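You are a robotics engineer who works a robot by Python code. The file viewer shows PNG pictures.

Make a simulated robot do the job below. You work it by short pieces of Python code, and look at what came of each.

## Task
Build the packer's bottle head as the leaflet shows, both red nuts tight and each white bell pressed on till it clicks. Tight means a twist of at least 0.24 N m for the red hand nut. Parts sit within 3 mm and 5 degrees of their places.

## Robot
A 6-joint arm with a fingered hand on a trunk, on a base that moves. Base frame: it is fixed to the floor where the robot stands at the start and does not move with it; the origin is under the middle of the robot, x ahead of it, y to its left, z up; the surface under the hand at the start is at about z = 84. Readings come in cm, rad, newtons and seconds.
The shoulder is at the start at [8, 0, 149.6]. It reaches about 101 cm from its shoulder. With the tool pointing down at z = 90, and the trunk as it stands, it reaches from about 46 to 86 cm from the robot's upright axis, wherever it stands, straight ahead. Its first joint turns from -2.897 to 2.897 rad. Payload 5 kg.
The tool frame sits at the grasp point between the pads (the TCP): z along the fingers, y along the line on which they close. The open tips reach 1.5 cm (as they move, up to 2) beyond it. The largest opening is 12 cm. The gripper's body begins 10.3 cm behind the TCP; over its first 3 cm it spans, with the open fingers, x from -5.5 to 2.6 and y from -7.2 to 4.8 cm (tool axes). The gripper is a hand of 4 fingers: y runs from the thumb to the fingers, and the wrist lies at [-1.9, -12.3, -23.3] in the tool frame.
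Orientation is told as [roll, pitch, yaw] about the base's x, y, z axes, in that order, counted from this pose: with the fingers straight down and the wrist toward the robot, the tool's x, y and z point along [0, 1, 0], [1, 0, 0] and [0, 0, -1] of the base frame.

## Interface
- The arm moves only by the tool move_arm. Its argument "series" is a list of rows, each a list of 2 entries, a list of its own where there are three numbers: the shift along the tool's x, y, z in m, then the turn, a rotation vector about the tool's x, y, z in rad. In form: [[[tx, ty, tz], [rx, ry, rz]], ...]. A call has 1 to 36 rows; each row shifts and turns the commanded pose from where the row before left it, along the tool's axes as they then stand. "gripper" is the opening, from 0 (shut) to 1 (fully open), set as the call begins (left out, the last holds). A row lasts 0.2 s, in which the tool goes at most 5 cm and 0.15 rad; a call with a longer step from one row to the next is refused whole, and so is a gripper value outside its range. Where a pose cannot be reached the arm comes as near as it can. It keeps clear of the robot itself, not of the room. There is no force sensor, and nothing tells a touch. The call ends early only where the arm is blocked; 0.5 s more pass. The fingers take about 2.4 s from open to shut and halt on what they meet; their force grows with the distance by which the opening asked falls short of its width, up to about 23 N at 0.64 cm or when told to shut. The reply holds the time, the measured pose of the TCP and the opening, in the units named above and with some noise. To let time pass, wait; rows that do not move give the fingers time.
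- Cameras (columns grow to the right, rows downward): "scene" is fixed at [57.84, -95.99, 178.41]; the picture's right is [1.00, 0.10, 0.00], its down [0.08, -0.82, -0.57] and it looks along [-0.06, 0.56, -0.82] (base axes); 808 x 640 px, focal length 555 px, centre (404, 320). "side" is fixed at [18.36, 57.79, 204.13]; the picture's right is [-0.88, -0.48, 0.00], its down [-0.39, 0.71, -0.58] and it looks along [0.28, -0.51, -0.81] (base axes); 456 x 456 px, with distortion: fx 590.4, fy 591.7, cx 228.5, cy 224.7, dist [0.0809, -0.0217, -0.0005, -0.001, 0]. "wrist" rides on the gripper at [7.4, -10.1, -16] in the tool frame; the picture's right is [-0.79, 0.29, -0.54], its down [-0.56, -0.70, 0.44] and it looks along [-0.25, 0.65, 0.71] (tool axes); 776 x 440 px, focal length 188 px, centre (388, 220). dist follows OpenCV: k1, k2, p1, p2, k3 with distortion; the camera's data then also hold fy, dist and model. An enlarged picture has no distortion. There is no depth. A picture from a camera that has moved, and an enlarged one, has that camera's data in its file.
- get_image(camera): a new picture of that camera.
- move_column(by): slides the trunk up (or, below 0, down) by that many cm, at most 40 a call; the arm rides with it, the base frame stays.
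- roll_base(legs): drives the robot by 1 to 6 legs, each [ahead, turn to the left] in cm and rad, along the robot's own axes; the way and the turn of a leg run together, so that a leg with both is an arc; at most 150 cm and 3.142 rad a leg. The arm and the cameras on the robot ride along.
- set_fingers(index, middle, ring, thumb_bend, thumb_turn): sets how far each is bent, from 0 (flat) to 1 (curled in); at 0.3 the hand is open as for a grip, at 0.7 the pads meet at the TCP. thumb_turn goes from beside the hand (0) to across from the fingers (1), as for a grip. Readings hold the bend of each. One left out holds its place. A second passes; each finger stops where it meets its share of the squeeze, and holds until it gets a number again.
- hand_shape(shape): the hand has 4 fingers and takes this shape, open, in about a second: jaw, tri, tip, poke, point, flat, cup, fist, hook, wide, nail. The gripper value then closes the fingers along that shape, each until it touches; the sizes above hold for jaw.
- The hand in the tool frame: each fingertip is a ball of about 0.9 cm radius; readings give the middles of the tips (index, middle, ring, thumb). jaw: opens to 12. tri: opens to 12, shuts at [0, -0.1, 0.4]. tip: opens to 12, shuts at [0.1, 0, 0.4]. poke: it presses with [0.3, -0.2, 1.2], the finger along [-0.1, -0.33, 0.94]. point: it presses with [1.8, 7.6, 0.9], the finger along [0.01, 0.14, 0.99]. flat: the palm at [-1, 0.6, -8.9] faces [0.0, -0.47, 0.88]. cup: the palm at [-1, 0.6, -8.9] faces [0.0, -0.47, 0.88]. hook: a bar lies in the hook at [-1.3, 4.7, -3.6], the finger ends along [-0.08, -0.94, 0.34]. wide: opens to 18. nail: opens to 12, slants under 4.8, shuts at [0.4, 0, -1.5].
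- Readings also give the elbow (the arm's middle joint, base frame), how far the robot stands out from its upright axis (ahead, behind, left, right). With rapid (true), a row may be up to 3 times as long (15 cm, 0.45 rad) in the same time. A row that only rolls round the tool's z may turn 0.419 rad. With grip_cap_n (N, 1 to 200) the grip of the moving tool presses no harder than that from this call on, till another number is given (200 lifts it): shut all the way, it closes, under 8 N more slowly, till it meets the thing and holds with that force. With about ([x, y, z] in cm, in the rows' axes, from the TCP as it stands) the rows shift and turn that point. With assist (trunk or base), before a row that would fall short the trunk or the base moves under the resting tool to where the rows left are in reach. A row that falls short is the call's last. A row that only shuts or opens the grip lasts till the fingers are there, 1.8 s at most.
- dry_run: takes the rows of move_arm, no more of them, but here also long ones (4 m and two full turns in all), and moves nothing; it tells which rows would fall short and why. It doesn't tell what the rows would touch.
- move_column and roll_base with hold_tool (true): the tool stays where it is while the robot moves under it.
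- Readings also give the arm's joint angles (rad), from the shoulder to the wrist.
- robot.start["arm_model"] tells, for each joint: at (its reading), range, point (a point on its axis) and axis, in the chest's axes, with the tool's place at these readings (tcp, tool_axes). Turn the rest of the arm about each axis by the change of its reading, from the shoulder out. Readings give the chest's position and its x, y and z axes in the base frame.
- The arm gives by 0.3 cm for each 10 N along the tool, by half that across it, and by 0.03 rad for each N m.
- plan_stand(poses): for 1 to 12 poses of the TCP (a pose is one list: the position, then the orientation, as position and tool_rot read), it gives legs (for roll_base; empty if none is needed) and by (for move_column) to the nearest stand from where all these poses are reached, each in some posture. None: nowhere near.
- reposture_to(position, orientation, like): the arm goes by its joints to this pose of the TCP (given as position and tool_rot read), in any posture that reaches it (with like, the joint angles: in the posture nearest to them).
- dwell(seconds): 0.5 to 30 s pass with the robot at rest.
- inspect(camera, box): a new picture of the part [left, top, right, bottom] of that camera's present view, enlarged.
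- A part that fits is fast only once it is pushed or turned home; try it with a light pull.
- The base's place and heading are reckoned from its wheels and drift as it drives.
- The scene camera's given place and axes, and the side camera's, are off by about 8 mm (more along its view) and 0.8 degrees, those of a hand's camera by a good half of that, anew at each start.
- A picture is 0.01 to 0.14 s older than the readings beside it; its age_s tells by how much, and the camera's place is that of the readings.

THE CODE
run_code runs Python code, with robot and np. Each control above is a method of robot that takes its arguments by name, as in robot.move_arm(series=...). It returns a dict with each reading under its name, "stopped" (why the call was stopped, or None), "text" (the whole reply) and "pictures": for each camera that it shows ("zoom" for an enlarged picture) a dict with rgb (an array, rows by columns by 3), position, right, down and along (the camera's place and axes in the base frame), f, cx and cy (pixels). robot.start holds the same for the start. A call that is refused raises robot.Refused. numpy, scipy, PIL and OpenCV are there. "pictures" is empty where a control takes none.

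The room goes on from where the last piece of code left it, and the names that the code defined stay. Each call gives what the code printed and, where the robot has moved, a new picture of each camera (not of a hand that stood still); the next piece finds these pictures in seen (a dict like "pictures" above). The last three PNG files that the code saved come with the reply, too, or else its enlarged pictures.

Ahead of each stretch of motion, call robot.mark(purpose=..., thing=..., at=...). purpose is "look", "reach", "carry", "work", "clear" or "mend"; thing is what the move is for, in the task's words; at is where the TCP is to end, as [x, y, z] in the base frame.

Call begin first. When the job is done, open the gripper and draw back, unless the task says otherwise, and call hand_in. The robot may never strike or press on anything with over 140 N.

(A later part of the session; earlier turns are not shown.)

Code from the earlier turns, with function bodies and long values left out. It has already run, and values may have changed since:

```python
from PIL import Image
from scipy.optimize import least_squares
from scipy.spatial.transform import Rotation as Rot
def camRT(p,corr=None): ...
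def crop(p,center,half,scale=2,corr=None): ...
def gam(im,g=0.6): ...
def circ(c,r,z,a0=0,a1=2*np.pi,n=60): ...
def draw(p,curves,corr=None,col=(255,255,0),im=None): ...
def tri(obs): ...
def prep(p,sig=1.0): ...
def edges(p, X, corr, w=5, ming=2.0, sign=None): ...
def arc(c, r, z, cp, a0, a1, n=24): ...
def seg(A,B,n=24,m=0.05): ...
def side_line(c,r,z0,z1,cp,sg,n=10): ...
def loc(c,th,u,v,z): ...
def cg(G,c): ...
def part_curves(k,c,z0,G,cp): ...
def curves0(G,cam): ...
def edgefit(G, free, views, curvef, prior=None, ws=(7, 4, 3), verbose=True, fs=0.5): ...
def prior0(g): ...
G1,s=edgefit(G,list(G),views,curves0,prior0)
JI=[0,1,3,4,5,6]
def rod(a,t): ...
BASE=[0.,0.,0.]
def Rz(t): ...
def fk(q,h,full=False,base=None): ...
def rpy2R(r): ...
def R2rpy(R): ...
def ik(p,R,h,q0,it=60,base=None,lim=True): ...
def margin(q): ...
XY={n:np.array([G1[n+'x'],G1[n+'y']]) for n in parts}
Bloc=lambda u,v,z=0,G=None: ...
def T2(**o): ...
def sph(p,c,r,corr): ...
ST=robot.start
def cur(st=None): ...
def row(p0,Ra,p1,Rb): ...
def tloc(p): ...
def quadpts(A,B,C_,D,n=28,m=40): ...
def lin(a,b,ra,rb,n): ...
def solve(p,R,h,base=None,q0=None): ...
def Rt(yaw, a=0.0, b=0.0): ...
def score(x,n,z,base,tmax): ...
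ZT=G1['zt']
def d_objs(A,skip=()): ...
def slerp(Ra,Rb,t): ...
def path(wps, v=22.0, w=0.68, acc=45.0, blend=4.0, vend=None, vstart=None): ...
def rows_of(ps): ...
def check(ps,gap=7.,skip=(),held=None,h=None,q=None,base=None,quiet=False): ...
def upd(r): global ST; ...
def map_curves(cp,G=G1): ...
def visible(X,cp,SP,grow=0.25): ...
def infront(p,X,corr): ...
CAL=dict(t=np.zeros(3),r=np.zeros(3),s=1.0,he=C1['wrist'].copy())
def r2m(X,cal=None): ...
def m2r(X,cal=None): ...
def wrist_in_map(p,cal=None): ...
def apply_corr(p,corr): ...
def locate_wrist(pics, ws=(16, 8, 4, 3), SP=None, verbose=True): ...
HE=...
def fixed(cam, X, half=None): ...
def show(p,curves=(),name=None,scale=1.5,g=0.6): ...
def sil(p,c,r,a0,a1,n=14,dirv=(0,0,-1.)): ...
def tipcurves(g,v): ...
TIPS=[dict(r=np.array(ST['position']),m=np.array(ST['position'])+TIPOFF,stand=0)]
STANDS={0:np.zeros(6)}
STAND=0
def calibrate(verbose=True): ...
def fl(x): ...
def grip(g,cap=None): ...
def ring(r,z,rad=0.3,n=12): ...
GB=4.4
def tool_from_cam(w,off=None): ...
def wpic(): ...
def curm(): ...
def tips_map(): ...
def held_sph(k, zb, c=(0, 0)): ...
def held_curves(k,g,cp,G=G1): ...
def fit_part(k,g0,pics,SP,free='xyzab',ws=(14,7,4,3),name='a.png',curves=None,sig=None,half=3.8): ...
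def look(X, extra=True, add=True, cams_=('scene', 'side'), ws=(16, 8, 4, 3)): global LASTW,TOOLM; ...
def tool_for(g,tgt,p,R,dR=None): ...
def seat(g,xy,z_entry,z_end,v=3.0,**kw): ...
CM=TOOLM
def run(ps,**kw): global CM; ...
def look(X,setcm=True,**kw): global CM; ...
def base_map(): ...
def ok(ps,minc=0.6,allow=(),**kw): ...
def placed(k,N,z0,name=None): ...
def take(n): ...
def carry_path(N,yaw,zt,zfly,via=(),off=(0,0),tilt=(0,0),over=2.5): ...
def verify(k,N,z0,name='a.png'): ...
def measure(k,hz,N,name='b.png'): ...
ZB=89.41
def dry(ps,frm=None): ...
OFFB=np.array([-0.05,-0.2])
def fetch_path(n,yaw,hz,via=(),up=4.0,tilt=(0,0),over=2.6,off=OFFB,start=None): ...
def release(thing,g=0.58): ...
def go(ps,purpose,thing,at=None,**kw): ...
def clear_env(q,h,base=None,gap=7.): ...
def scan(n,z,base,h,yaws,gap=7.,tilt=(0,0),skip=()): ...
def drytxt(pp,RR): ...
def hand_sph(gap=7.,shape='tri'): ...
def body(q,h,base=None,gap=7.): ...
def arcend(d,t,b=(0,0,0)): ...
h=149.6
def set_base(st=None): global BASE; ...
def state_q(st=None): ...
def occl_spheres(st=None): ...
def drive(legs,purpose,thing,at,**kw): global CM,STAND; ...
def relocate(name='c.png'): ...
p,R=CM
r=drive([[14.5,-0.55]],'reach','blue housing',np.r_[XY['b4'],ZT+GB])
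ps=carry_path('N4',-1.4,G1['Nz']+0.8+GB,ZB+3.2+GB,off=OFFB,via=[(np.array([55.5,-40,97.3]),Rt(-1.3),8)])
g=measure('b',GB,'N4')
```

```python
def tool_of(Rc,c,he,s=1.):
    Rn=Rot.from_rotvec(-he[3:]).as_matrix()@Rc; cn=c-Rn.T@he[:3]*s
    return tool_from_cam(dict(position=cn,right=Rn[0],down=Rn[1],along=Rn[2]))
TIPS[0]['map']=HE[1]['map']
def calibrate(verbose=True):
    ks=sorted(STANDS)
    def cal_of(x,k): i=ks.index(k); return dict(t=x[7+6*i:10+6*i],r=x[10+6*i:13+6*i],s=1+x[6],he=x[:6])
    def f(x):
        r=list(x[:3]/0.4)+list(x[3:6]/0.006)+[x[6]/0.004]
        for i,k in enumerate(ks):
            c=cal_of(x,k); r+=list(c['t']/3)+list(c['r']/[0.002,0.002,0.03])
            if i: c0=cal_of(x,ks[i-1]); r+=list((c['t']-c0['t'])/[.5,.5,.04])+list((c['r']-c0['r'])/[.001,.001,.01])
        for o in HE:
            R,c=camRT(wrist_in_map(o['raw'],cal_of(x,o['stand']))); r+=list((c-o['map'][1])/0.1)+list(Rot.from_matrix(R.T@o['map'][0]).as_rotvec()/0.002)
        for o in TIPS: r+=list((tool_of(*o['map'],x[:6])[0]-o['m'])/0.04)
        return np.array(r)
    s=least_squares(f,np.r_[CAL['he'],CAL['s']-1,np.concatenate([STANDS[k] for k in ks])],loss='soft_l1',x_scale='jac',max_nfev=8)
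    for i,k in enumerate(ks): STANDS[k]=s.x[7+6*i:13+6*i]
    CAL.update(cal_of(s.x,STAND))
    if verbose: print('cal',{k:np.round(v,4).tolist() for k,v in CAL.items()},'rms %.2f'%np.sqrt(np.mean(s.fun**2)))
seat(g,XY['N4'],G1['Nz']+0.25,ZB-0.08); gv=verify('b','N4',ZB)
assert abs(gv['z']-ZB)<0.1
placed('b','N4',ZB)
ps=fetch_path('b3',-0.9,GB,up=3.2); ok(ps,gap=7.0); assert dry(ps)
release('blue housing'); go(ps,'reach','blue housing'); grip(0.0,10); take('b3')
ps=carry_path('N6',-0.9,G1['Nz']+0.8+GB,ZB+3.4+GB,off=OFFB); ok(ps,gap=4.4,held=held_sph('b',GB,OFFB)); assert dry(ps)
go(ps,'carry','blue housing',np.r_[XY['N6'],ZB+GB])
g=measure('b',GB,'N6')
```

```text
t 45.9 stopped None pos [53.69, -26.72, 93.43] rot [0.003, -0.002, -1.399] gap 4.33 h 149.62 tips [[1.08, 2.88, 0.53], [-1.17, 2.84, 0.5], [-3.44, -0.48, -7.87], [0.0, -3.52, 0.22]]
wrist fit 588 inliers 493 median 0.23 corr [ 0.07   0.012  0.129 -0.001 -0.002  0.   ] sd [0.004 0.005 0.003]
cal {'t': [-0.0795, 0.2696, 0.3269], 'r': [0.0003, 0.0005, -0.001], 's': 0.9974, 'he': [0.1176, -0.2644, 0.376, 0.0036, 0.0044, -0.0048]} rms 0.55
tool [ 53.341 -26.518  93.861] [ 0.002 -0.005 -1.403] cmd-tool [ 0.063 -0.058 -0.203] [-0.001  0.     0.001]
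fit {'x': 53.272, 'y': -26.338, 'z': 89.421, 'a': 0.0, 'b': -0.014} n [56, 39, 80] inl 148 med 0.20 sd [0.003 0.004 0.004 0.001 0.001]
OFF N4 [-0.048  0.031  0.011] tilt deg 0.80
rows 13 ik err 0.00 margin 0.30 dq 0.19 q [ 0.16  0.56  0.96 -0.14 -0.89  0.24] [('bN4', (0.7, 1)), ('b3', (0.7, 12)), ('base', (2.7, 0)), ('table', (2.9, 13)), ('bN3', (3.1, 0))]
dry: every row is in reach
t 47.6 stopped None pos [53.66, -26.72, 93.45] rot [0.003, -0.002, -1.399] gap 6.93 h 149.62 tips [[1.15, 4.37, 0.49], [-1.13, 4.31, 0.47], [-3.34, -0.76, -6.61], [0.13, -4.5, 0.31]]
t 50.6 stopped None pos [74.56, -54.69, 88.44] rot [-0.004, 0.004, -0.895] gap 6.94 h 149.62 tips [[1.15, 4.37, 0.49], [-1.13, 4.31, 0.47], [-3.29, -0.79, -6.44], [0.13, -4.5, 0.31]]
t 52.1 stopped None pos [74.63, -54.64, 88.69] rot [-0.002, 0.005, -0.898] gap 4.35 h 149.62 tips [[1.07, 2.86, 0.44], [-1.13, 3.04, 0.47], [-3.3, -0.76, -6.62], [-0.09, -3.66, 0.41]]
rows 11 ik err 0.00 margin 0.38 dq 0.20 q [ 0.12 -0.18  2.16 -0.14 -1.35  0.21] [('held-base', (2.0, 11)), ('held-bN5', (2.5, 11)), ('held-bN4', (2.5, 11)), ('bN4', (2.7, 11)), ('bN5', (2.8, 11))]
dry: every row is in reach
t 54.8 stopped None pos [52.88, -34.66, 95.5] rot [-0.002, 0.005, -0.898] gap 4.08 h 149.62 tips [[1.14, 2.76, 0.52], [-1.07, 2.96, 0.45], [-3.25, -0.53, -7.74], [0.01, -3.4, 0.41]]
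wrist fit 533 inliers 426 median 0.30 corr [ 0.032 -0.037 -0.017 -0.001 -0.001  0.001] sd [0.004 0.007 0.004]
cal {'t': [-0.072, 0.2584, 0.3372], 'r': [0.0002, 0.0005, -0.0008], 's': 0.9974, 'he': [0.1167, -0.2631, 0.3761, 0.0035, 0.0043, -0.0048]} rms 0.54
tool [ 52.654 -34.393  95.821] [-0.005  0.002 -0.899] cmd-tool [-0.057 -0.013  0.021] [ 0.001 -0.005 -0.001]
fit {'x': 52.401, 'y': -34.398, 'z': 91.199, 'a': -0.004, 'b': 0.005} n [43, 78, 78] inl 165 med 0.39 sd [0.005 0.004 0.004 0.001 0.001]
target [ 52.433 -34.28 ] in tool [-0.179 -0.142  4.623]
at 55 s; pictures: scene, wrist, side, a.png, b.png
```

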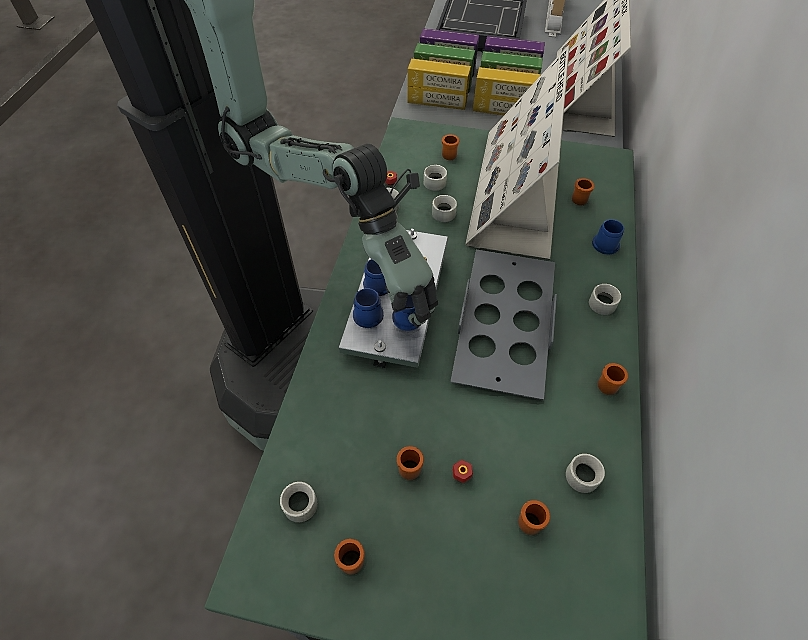

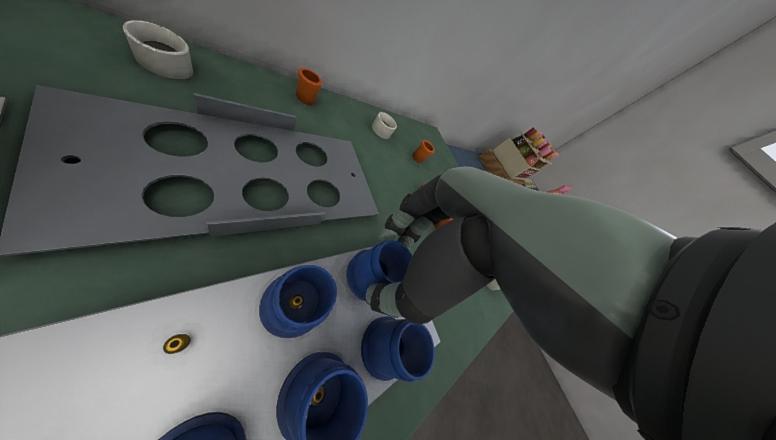

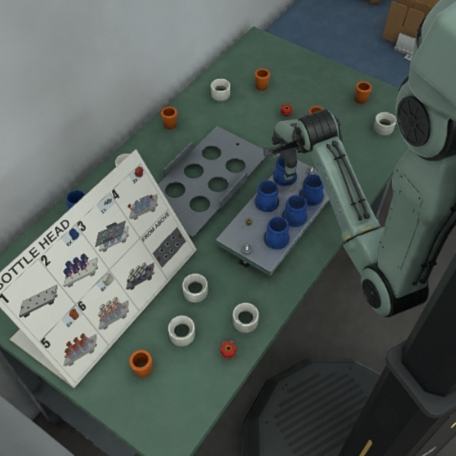

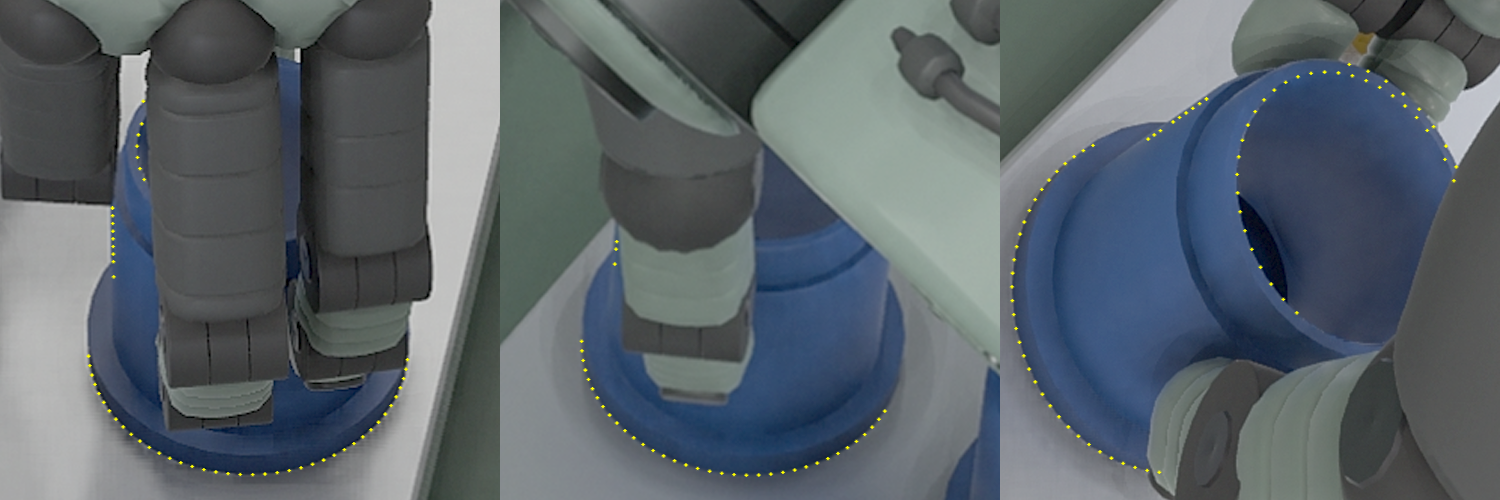

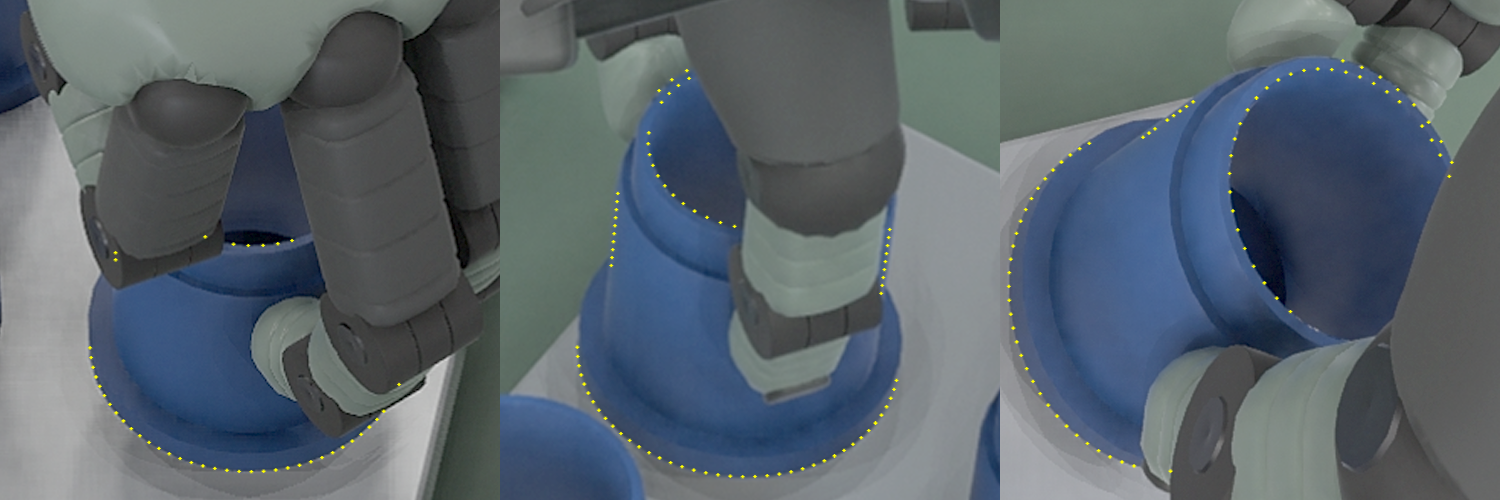

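```python
seat(g,XY['N6'],G1['Nz']+0.2,ZB-0.08); gv=verify('b','N6',ZB)
assert abs(gv['z']-ZB)<0.1
placed('b','N6',ZB)
set_base()
for d in (8.5,10,11.5):
    Bs=arcend(d,0,BASE); print(np.round(Bs,2)); scan('b6',ZT+GB,Bs,149.9,[1.0,1.1,1.2,1.25,1.3,1.35,1.4])
```

```text
t 56.0 stopped None pos [52.89, -34.54, 93.73] rot [0.005, 0.001, -0.897] gap 4.08 h 149.62 tips [[1.14, 2.76, 0.52], [-1.07, 2.96, 0.45], [-3.25, -0.53, -7.74], [0.01, -3.4, 0.41]]
wrist fit 522 inliers 406 median 0.33 corr [ 0.108  0.044 -0.017  0.002 -0.001 -0.001] sd [0.004 0.006 0.004]
cal {'t': [-0.0955, 0.2463, 0.3434], 'r': [0.0003, 0.0006, -0.0014], 's': 0.9974, 'he': [0.117, -0.2602, 0.3745, 0.0035, 0.0043, -0.0046]} rms 0.55
tool [ 52.651 -34.305  94.063] [ 0.002 -0.001 -0.9  ] cmd-tool [ 0.014  0.012 -0.11 ] [0.002 0.003 0.   ]
fit {'x': 52.425, 'y': -34.302, 'z': 89.445, 'a': -0.003, 'b': -0.003} n [47, 70, 75] inl 133 med 0.54 sd [0.007 0.004 0.005 0.001 0.002]
OFF N6 [-0.008 -0.022  0.035] tilt deg 0.22
[21.   -8.06 -0.55]
b6 h 149.9 1.0:m0.68 q2=0.70 L1.8 W2.3 O8.2 | 1.1:m0.56 q2=0.76 L2.6 W2.4 O7.8 | 1.2:m0.35 q2=0.86 L3.9 W2.5 O7.4 | 1.2:X | 1.3:X | 1.4:X | 1.4:X
[22.28 -8.85 -0.55]
b6 h 149.9 1.0:m0.79 q2=0.64 L1.6 W2.3 O8.2 | 1.1:m0.69 q2=0.69 L2.2 W2.4 O7.8 | 1.2:m0.57 q2=0.76 L3.0 W2.5 O7.4 | 1.2:m0.49 q2=0.80 L3.4 W2.6 O7.2 | 1.3:m0.38 q2=0.85 L4.1 W2.7 O7.0 | 1.4:X | 1.4:X
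[23.56 -9.63 -0.55]
b6 h 149.9 1.0:m0.80 q2=0.59 L1.5 W2.3 O8.2 | 1.1:m0.77 q2=0.64 L2.1 W2.4 O7.8 | 1.2:m0.70 q2=0.69 L2.6 W2.5 O7.4 | 1.2:m0.64 q2=0.72 L2.9 W2.6 O7.2 | 1.3:m0.58 q2=0.75 L3.2 W2.7 O7.0 | 1.4:m0.50 q2=0.79 L3.7 W2.8 O6.9 | 1.4:m0.39 q2=0.85 L4.4 W2.6 O6.7
at 56 s; pictures: scene, wrist, side, a.png
```

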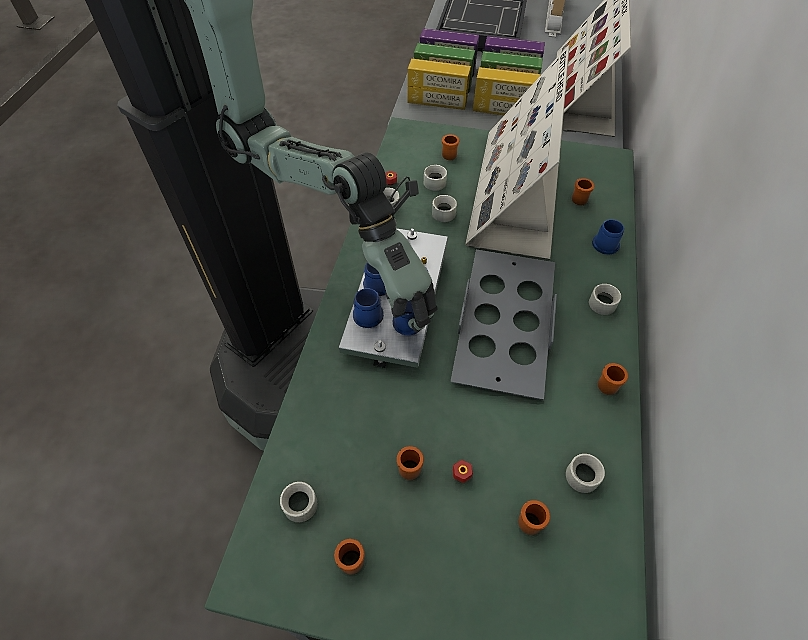

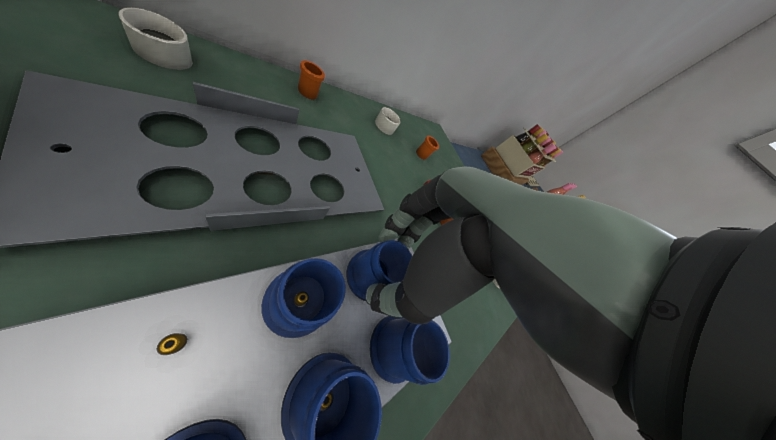

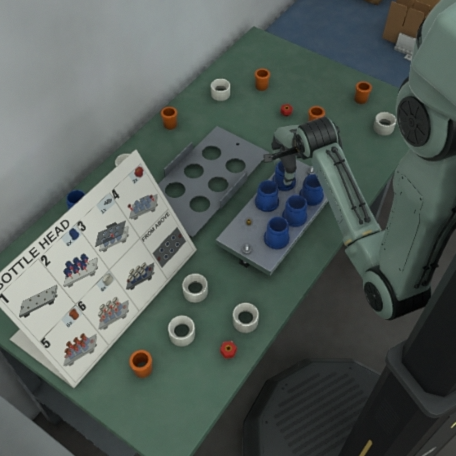

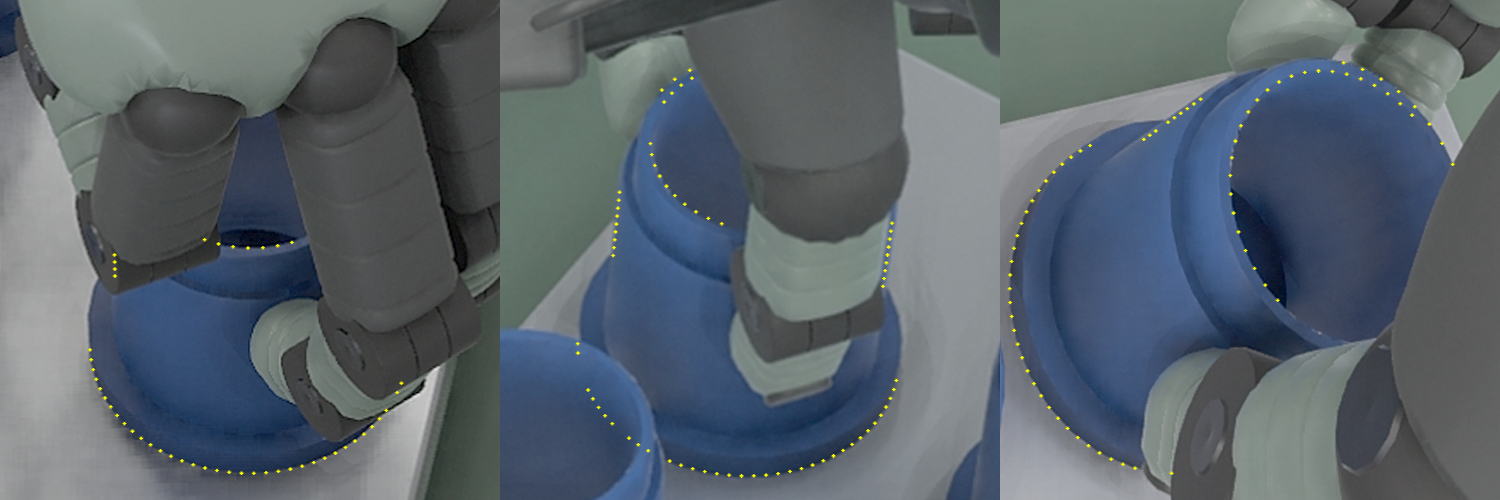

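```python
release('blue housing')
p,R=CM; ps=path([(p,R),(p+[0,0,5],R)]); ok(ps,gap=7.0); run(ps)
r=drive([[10.5,0]],'reach','blue housing',np.r_[XY['b6'],ZT+GB]); print(r['text'].split('\n')[0:2],r['stopped'])
relocate()
ps=fetch_path('b6',1.28,GB,up=0,via=[(np.array([84,-27,100]),Rt(0.6),12)],over=3.5); ok(ps,gap=7.0); dry(ps)
```

```text
t 57.6 stopped None pos [52.89, -34.54, 93.73] rot [0.005, 0.0, -0.897] gap 7.0 h 149.62 tips [[1.06, 4.41, 0.47], [-1.12, 4.45, 0.55], [-3.27, -0.79, -6.62], [-0.05, -4.49, 0.36]]
rows 3 ik err 0.00 margin 0.34 dq 0.08 q [ 0.12 -0.15  2.23 -0.14 -1.45  0.2 ] [('bN6', (0.8, 1)), ('bN4', (1.9, 0)), ('bN5', (2.3, 0)), ('bN3', (2.8, 0)), ('base', (3.0, 0))]
t 58.7 stopped None pos [52.8, -34.54, 98.57] rot [0.005, 0.0, -0.897] gap 7.01 h 149.62 tips [[1.06, 4.41, 0.47], [-1.12, 4.45, 0.55], [-3.27, -0.79, -6.62], [-0.05, -4.49, 0.36]]
t 60.3 stopped None pos [61.82, -39.92, 98.51] rot [0.003, 0.004, -0.896] gap 7.01 h 149.54 tips [[1.06, 4.41, 0.47], [-1.12, 4.45, 0.55], [-3.27, -0.79, -6.62], [-0.05, -4.49, 0.36]]
[22.41, -9.38, -0.548] [22.76, -9.32, 149.54] [0.8531, -0.5217, -0.0014]
['t: 60.3', 'position: [61.82, -39.92, 98.51]'] None
wrist fit 409 inliers 383 median 0.18 corr [-0.097  0.119 -0.013 -0.001 -0.001 -0.001] sd [0.006 0.008 0.005]
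cal {'t': [-0.1477, 0.342, 0.325], 'r': [0.0001, 0.0003, -0.0016], 's': 0.9973, 'he': [0.1165, -0.2585, 0.3739, 0.0034, 0.0043, -0.0047]} rms 0.52
tool [ 61.372 -39.612  98.874] [ 0.002  0.001 -0.899] cmd-tool [ 0.046 -0.057  0.125] [0.001 0.001 0.   ]
BASE [22.732 -8.982 -0.55 ]
rows 21 ik err 0.00 margin 0.33 dq 0.22 q [-0.5   0.79  0.54  0.67 -1.24 -1.53] [('b6', (0.7, 20)), ('wall', (2.7, 21)), ('table', (2.9, 21)), ('leaf', (3.3, 21)), ('bN6', (4.1, 0))]
dry: every row is in reach
at 60 s; pictures: scene, wrist, side, c.png
```

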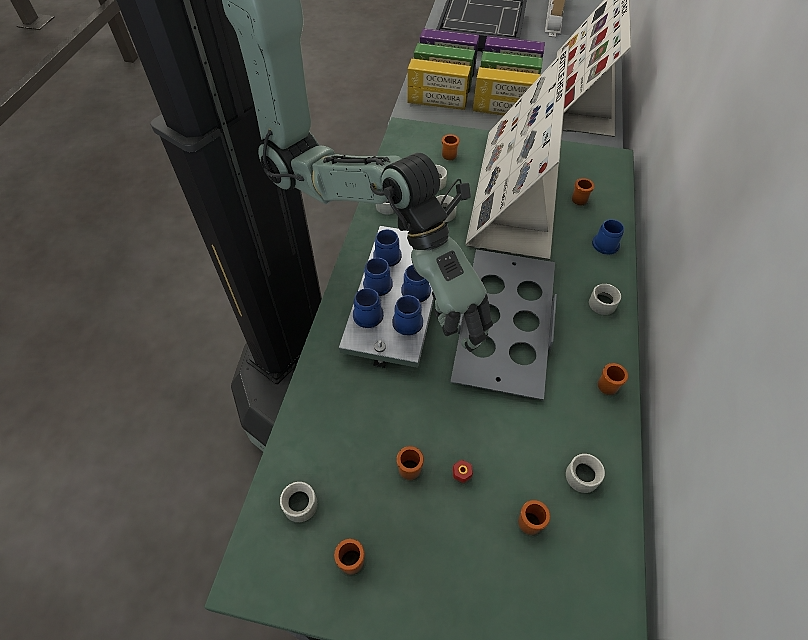

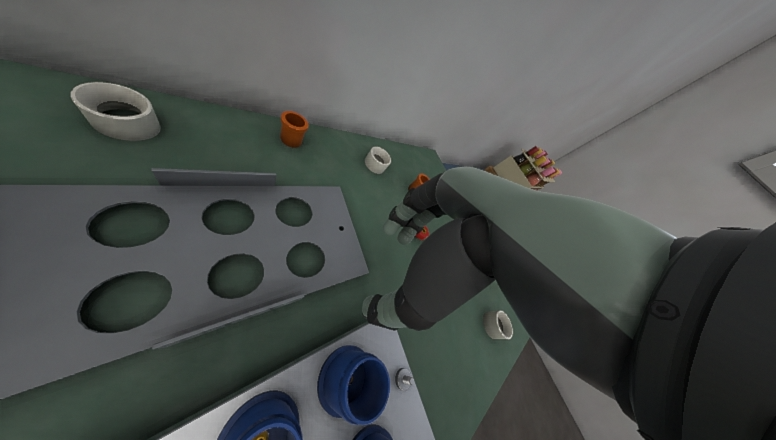

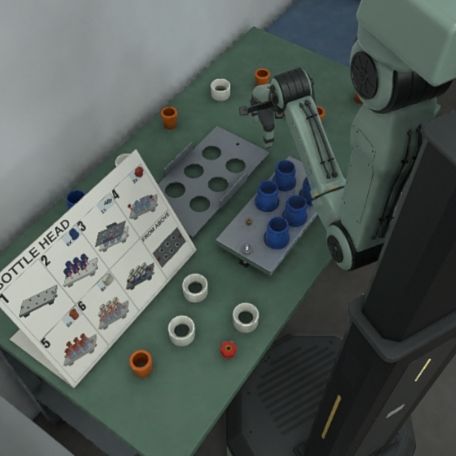

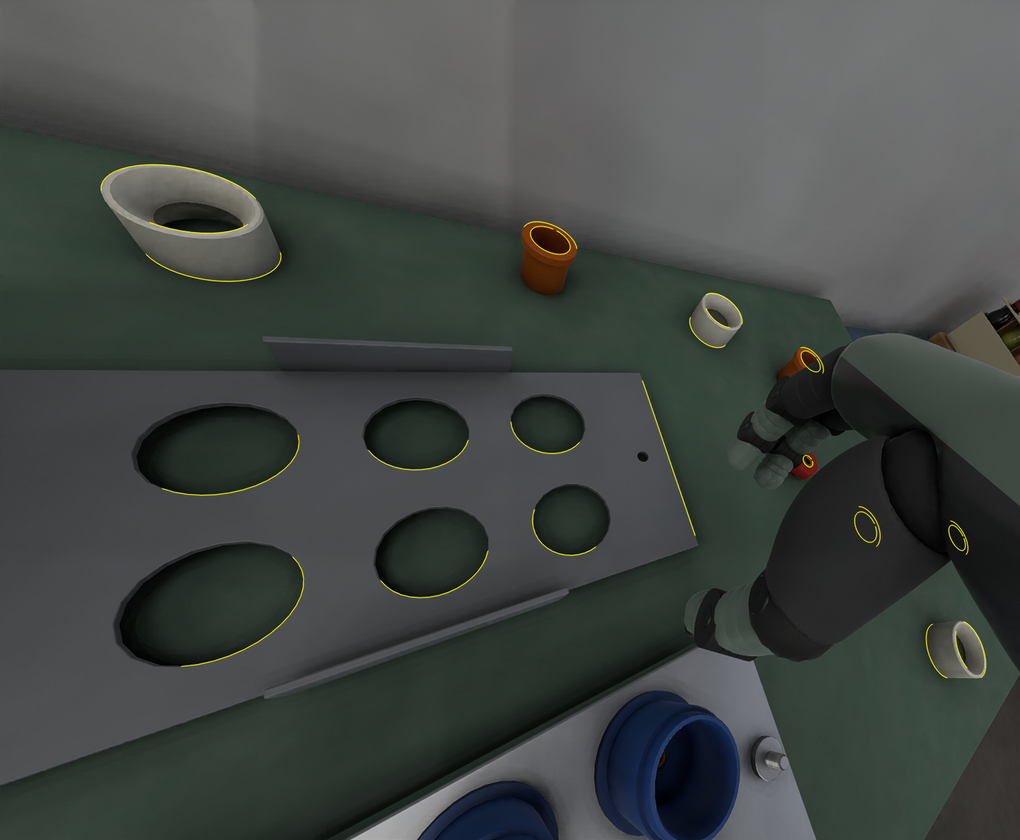

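```python
ps=fetch_path('b6',1.28,GB+3.6,up=0,via=[(np.array([84,-27,100]),Rt(0.6),12)],over=3.0); ok(ps,gap=7.0)
go(ps,'reach','blue housing',np.r_[XY['b6'],ZT+GB])
pics,SP=look(np.r_[XY['b6'],ZT+3],cams_=('scene',))
g=fit_part('b',dict(x=XY['b6'][0],y=XY['b6'][1],z=ZT,a=0,b=0),pics,SP,free='xy',name='a.png'); print(XY['b6'])
q,h=state_q(); print(q,clear_env(q,h))
show(fixed('scene',np.array([88,-12,108]),half=130),name='b.png',scale=1.2); show(fixed('side',np.array([85,-12,110]),half=90),name='c.png',scale=2)
```

```text
rows 20 ik err 0.00 margin 0.33 dq 0.18 q [-0.5   0.74  0.76  0.64 -1.37 -1.43] [('b6', (1.4, 20)), ('wall', (2.7, 20)), ('bN6', (4.1, 0)), ('leaf', (4.1, 20)), ('table', (6.5, 20))]
t 65.2 stopped None pos [95.12, -4.36, 92.3] rot [0.001, -0.002, 1.28] gap 7.04 h 149.52 tips [[1.06, 4.41, 0.47], [-1.12, 4.45, 0.55], [-3.27, -0.79, -6.62], [-0.05, -4.49, 0.36]]
wrist fit 126 inliers 122 median 0.15 corr [-0.494 -0.265 -0.191 -0.001 -0.004  0.002] sd [0.039 0.026 0.015]
cal {'t': [-0.3546, 0.2899, 0.3432], 'r': [0.0007, -0.0001, 0.0019], 's': 0.9964, 'he': [0.0585, -0.312, 0.3755, 0.0052, 0.0021, -0.0065]} rms 0.60
tool [94.501 -4.142 92.693] [-0.004 -0.005  1.28 ] cmd-tool [ 0.387 -0.071 -0.266] [-0.003  0.005  0.   ]
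fit {'x': 94.877, 'y': -4.418, 'z': np.float64(84.427), 'a': 0, 'b': 0} n [84, 108] inl 166 med 0.23 sd [0.002 0.003]
[94.879 -4.419]
[-0.497  0.75   0.731  0.642 -1.356 -1.433] (np.float64(4.207791365035151), np.float64(2.8442439806211413), np.float64(26.411562969123807))
at 65 s; pictures: scene, wrist, side, a.png, b.png, c.png
```

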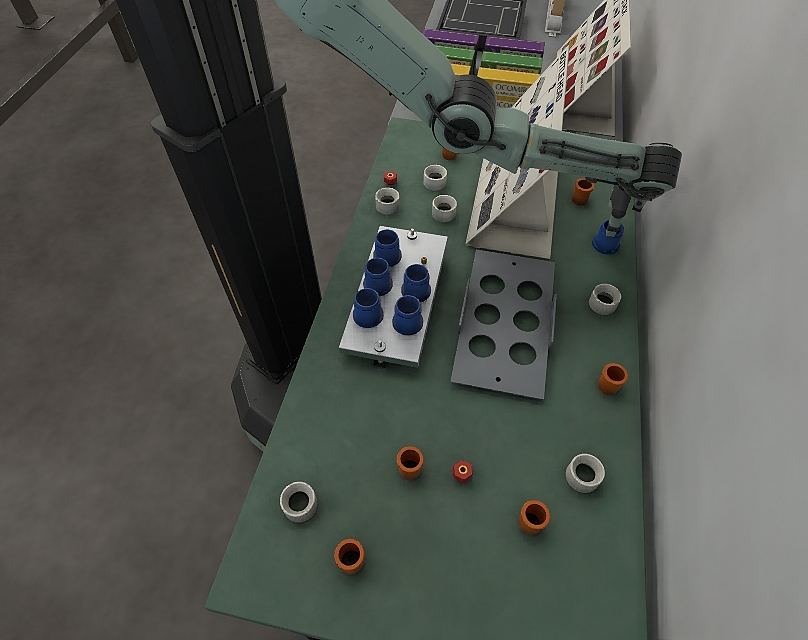

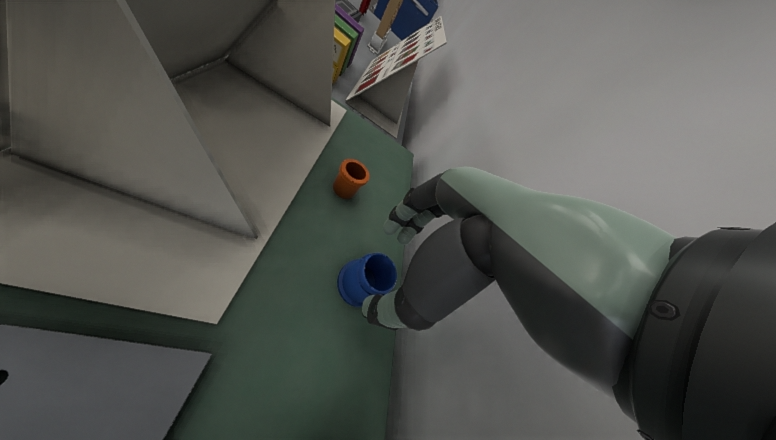

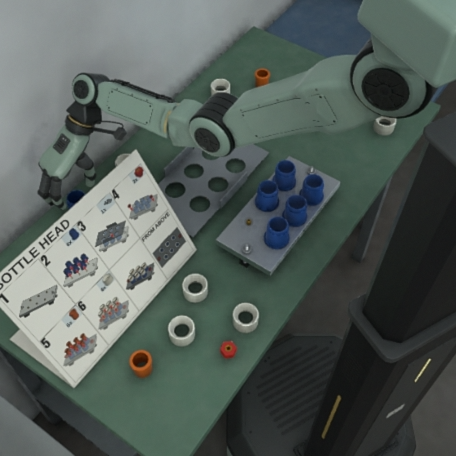

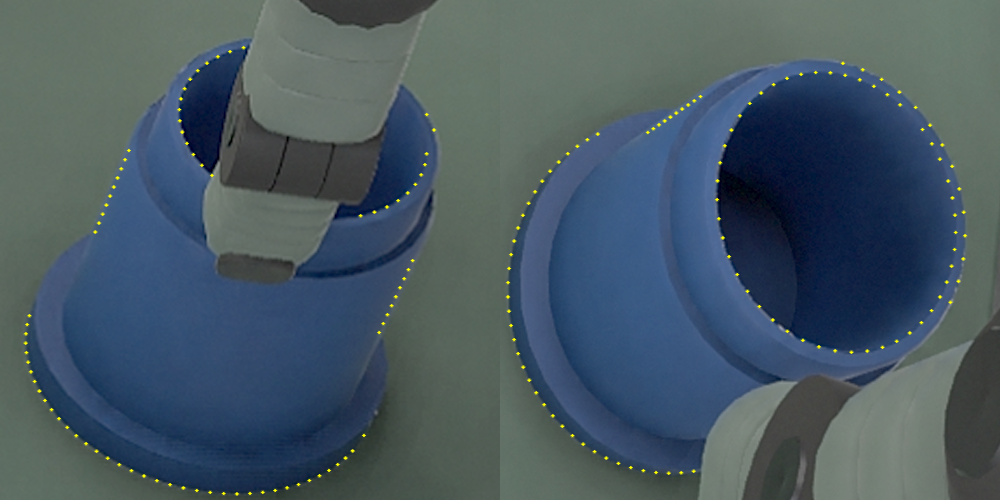

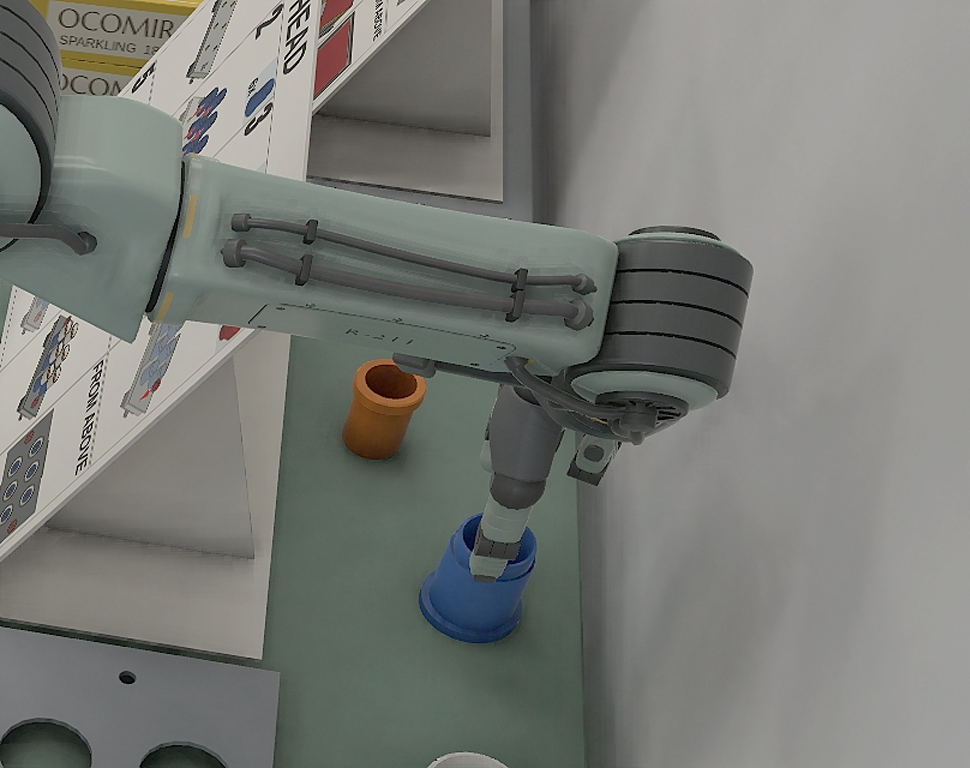

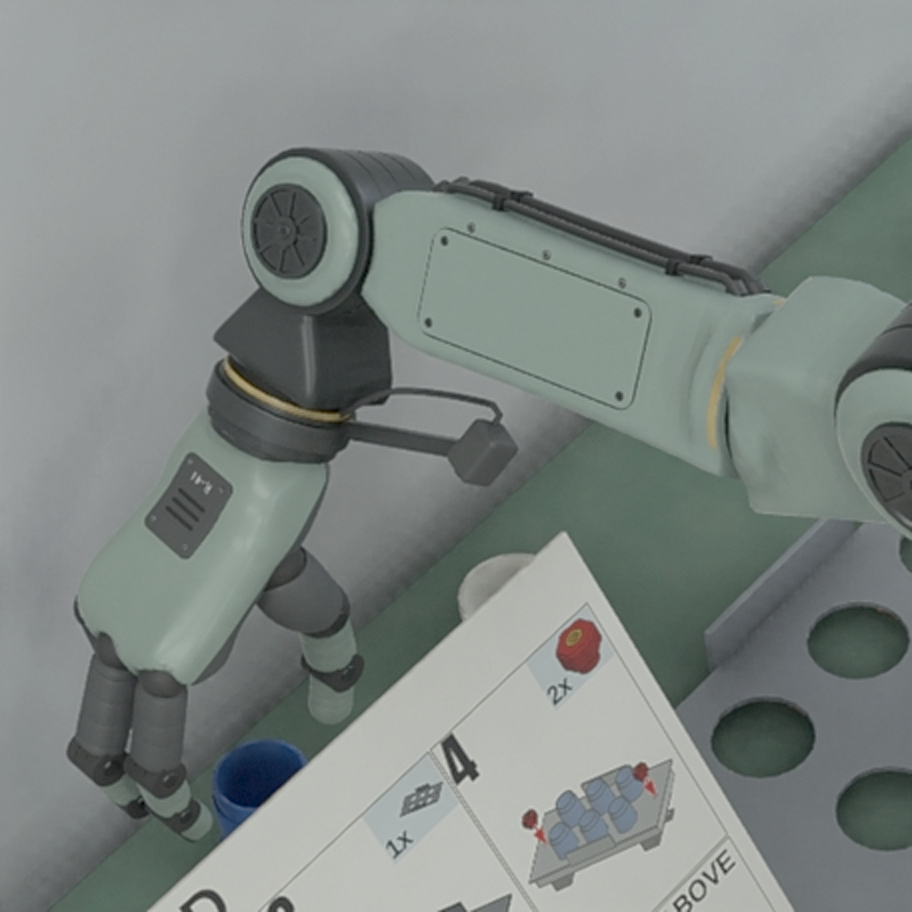

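```python
p,R=CM; Rn=Rt(1.28); tgt=np.r_[XY['b6'],ZT+GB]-Rn@np.r_[OFFB,0]
ps=path([(p,R),(tgt+[0,0,2.0],Rn,0.8),(tgt,Rn)],v=10); ok(ps,gap=7.0)
run(ps); grip(0.0,10); take('b6')
p,R=CM; mid=(np.array([78,-22,100.5]),Rt(0.85))
ps=path([(p,R),(p+[0,0,9],R,4),(np.array([90,-19,100]),Rt(1.1),8),mid]); q=ok(ps,gap=4.4,held=held_sph('b',GB,OFFB)); assert dry(ps)
legs=[[-6,0.55],[-13,0]]
b1_=arcend(*legs[0],BASE); b2_=arcend(*legs[1],b1_); print(b1_,b2_)
for bb in [arcend(-3,0.27,BASE),b1_,arcend(-6,0,b1_),b2_]: q=check([mid],gap=4.4,q=q,base=bb)[0]
go(ps,'carry','blue housing',np.r_[XY['N2'],ZB+GB])
r=drive(legs,'carry','blue housing',np.r_[XY['N2'],ZB+GB],hold_tool=True); print(r['text'])
relocate()
```

```text
rows 3 ik err 0.00 margin 0.43 dq 0.13 q [-0.49  0.83  0.47  0.68 -1.21 -1.55] [('b6', (0.7, 2)), ('wall', (2.7, 3)), ('table', (2.9, 3)), ('leaf', (3.7, 3)), ('o6', (6.9, 3))]
t 66.2 stopped None pos [95.34, -4.37, 88.32] rot [0.005, 0.0, 1.282] gap 7.04 h 149.52 tips [[1.06, 4.41, 0.47], [-1.12, 4.45, 0.55], [-3.27, -0.79, -6.62], [-0.05, -4.49, 0.36]]
t 68.1 stopped None pos [95.36, -4.36, 88.34] rot [0.003, 0.0, 1.282] gap 4.13 h 149.52 tips [[1.04, 2.82, 0.52], [-1.11, 3.0, 0.48], [-3.28, -0.8, -7.11], [-0.02, -3.42, 0.45]]
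rows 10 ik err 0.00 margin 0.22 dq 0.19 q [-0.12  0.27  1.78  0.63 -1.79 -1.06] [('wall', (2.7, 2)), ('table', (2.9, 0)), ('leaf', (3.7, 0)), ('held-tab1', (7.1, 8)), ('held-w3', (7.4, 6))]
dry: every row is in reach
[np.float64(16.565285517845396), np.float64(-7.505132051045945), np.float64(0.0033468733720845023)] [np.float64(3.5653583279263277), np.float64(-7.548641323654306), np.float64(0.0033468733720845023)]
rows 0 ik err 0.00 margin 0.23 dq 0.00 q [ 0.19  0.34  1.68  0.64 -1.78 -1.11] [('leaf', (7.8, 0)), ('bN1', (9.3, 0)), ('bN3', (10.0, 0)), ('tab1', (10.6, 0)), ('bN4', (12.2, 0))]
rows 0 ik err 0.00 margin 0.25 dq 0.00 q [ 0.5   0.42  1.54  0.64 -1.75 -1.15] [('leaf', (7.8, 0)), ('tab1', (10.6, 0)), ('bN1', (10.8, 0)), ('bN3', (11.7, 0)), ('plate', (13.0, 0))]
rows 0 ik err 0.00 margin 0.36 dq 0.00 q [ 0.45  0.56  1.32  0.62 -1.65 -1.17] [('leaf', (7.8, 0)), ('tab1', (10.6, 0)), ('plate', (13.0, 0)), ('bN1', (13.8, 0)), ('w3', (13.9, 0))]
rows 0 ik err 0.00 margin 0.51 dq 0.00 q [ 0.4   0.75  0.96  0.61 -1.5  -1.23] [('leaf', (7.8, 0)), ('tab1', (10.6, 0)), ('plate', (13.0, 0)), ('w3', (13.9, 0)), ('table', (14.6, 0))]
t 70.7 stopped None pos [78.83, -22.18, 100.3] rot [-0.001, 0.002, 0.848] gap 4.08 h 149.52 tips [[1.04, 2.82, 0.52], [-1.15, 2.9, 0.44], [-3.36, -0.55, -7.84], [-0.02, -3.42, 0.45]]
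t 78.5 stopped None pos [78.7, -22.33, 100.12] rot [0.005, 0.005, 0.855] gap 4.15 h 149.42 tips [[1.1, 2.71, 0.49], [-1.15, 2.9, 0.44], [-3.36, -0.55, -7.84], [-0.12, -3.35, 0.25]]
[3.67, -7.71, -0.007] [3.74, -7.5, 149.42] [1.0, -0.0076, -0.0005]
t: 78.5
position: [78.7, -22.33, 100.12]
tool_rot: [0.005, 0.005, 0.855]
finger_gap: 4.15
shape: tri
bend: [0.57, 0.57, 1.0, 0.55, 1.0]
fingertips: [[1.1, 2.71, 0.49], [-1.15, 2.9, 0.44], [-3.36, -0.55, -7.84], [-0.12, -3.35, 0.25]]
joint angles: [0.389, 0.777, 0.0, 0.915, 0.609, -1.485, -1.239]
elbow: [40.83, -19.82, 123.37]
trunk travel left (down, up): [-77.5, 6.5]
robot x, y, heading: [3.67, -7.71, -0.007]
stands out: [82.1, 29.6, 33.8, 33.8]
chest position: [3.74, -7.5, 149.42]
chest axes: [[1.0, -0.0076, -0.0005], [0.0076, 1.0, 0.0001], [0.0005, -0.0001, 1.0]]
wrist fit 425 inliers 397 median 0.20 corr [ 0.131 -0.206  0.284 -0.002  0.001  0.002] sd [0.008 0.006 0.005]
cal {'t': [-0.0741, 0.4687, 0.3329], 'r': [0.0006, -0.0001, 0.005], 's': 0.9964, 'he': [0.061, -0.3092, 0.3767, 0.005, 0.0021, -0.0065]} rms 0.57
tool [ 78.429 -21.913 100.537] [0.004 0.002 0.857] cmd-tool [-0.327 -0.29   0.096] [-0.     0.    -0.003]
BASE [ 3.735 -7.363 -0.003]
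at 79 s; pictures: scene, wrist, side, c.png
```

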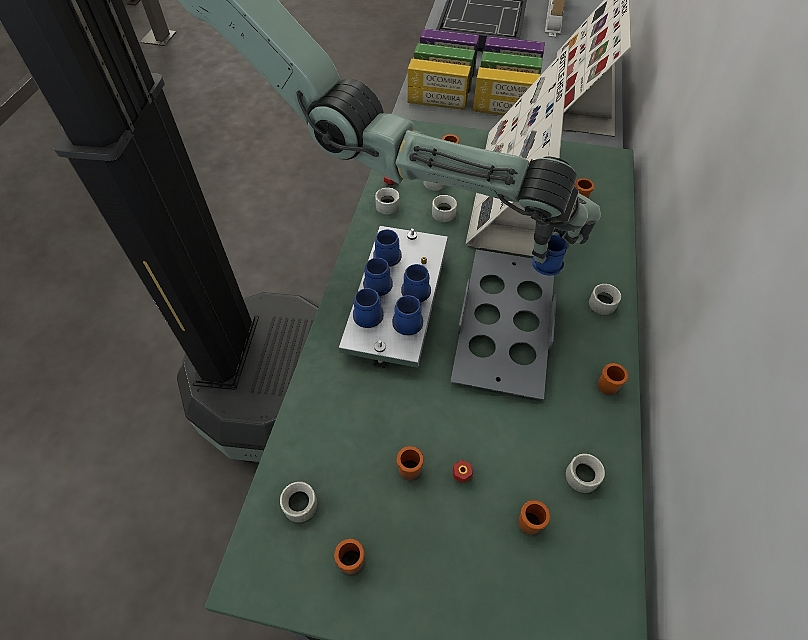

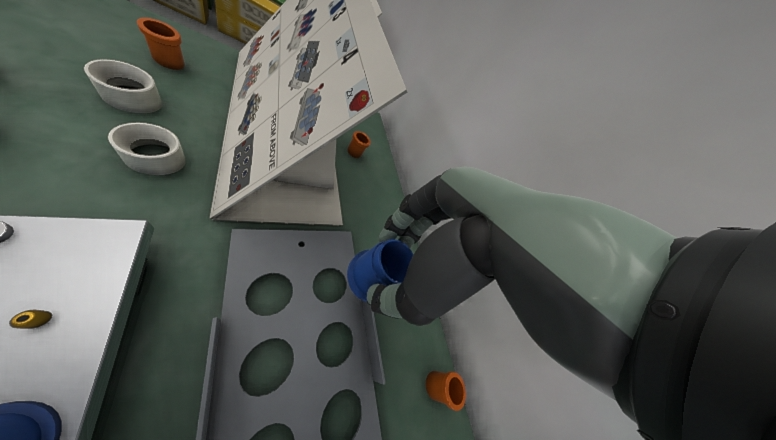

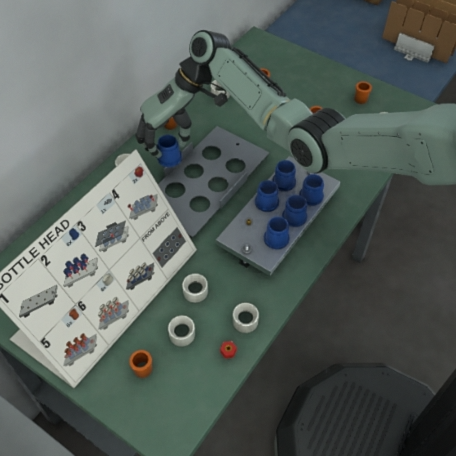

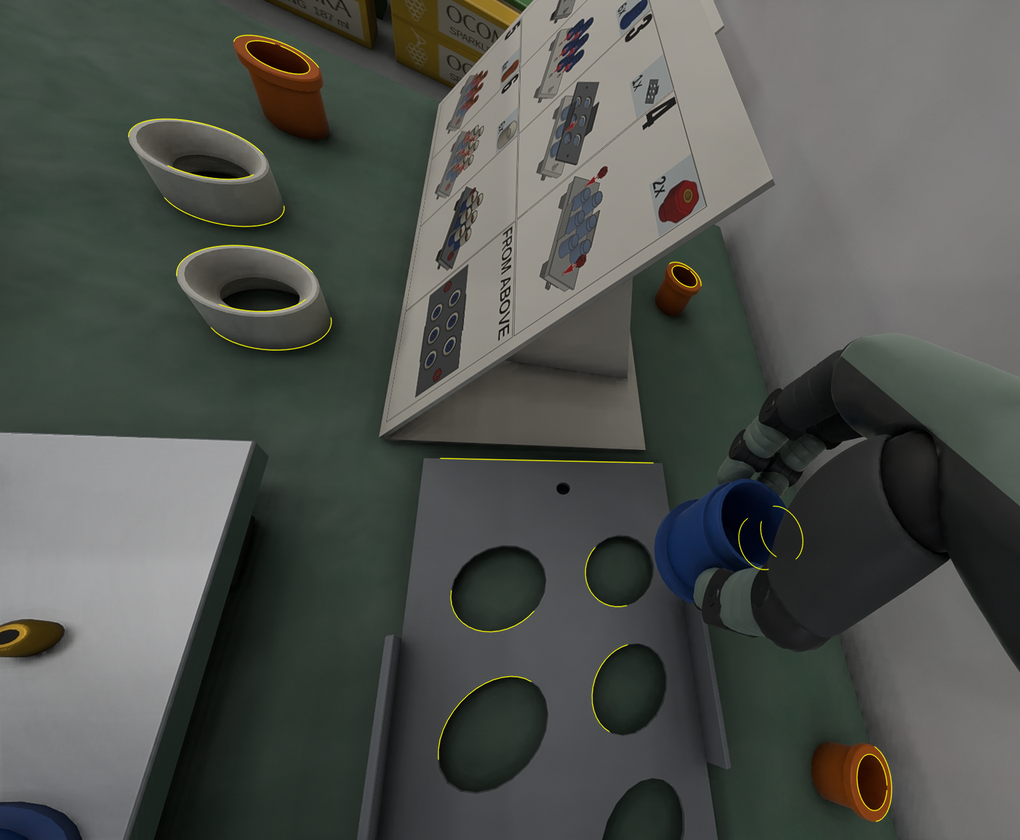

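```python
p,R=CM; Rn=Rt(0.67); tgt=np.r_[XY['N2'],G1['Nz']+0.8+GB]-Rn@np.r_[OFFB,0]
ps=path([(p,R),(tgt+[0,0,3],Rn,2.8),(tgt,Rn)]); ok(ps,gap=4.4,held=held_sph('b',GB,OFFB)); assert dry(ps)
go(ps,'carry','blue housing',np.r_[XY['N2'],ZB+GB])
g=measure('b',GB,'N2')
assert np.hypot(g['x']-XY['N2'][0],g['y']-XY['N2'][1])<0.6 and g['z']>G1['Nz']+0.3
seat(g,XY['N2'],G1['Nz']+0.25,ZB-0.08); gv=verify('b','N2',ZB)
```

```text
rows 9 ik err 0.00 margin 0.26 dq 0.19 q [ 0.53  0.07  1.9   0.6  -1.68 -1.04] [('held-base', (2.0, 9)), ('held-bN4', (2.5, 7)), ('held-bN1', (2.5, 9)), ('bN1', (2.7, 9)), ('bN4', (2.8, 9))]
dry: every row is in reach
t 80.9 stopped None pos [54.34, -18.73, 95.38] rot [0.001, 0.004, 0.666] gap 4.15 h 149.62 tips [[1.1, 2.71, 0.49], [-1.15, 2.9, 0.44], [-3.36, -0.55, -7.84], [-0.12, -3.35, 0.25]]
wrist fit 434 inliers 356 median 0.25 corr [-0.052 -0.04   0.044  0.002 -0.    -0.001] sd [0.006 0.004 0.003]
cal {'t': [-0.0832, 0.5046, 0.3204], 'r': [0.0004, -0.0001, 0.0035], 's': 0.9965, 'he': [0.0637, -0.3088, 0.3767, 0.005, 0.0023, -0.0062]} rms 0.57
tool [ 54.232 -18.385  95.86 ] [-0.003  0.001  0.668] cmd-tool [ 0.1    0.089 -0.018] [0.003 0.001 0.002]
fit {'x': 54.199, 'y': -18.722, 'z': 91.474, 'a': -0.013, 'b': 0.009} n [78, 100, 75] inl 185 med 0.42 sd [0.006 0.006 0.004 0.001 0.001]
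target [ 54.205 -18.459] in tool [-0.232 -0.23   4.387]
t 82.0 stopped None pos [54.42, -18.57, 93.46] rot [0.009, -0.011, 0.667] gap 4.15 h 149.62 tips [[1.1, 2.71, 0.49], [-1.15, 2.9, 0.44], [-3.36, -0.55, -7.84], [-0.12, -3.35, 0.25]]
wrist fit 426 inliers 355 median 0.23 corr [-0.071  0.141 -0.049  0.     0.001 -0.   ] sd [0.005 0.004 0.003]
cal {'t': [-0.114, 0.4674, 0.3026], 'r': [0.0004, -0.0, 0.0041], 's': 0.9967, 'he': [0.0622, -0.3116, 0.3761, 0.0052, 0.0022, -0.0066]} rms 0.57
tool [ 54.286 -18.176  93.779] [ 0.005 -0.014  0.669] cmd-tool [-0.089 -0.003 -0.06 ] [-0.002 -0.003 -0.001]
fit {'x': 54.247, 'y': -18.439, 'z': 89.392, 'a': 0.006, 'b': 0.006} n [67, 88, 72] inl 171 med 0.40 sd [0.006 0.007 0.004 0.001 0.001]
OFF N2 [ 0.041  0.02  -0.018] tilt deg 0.50
at 82 s; pictures: scene, wrist, side, b.png, a.png
```

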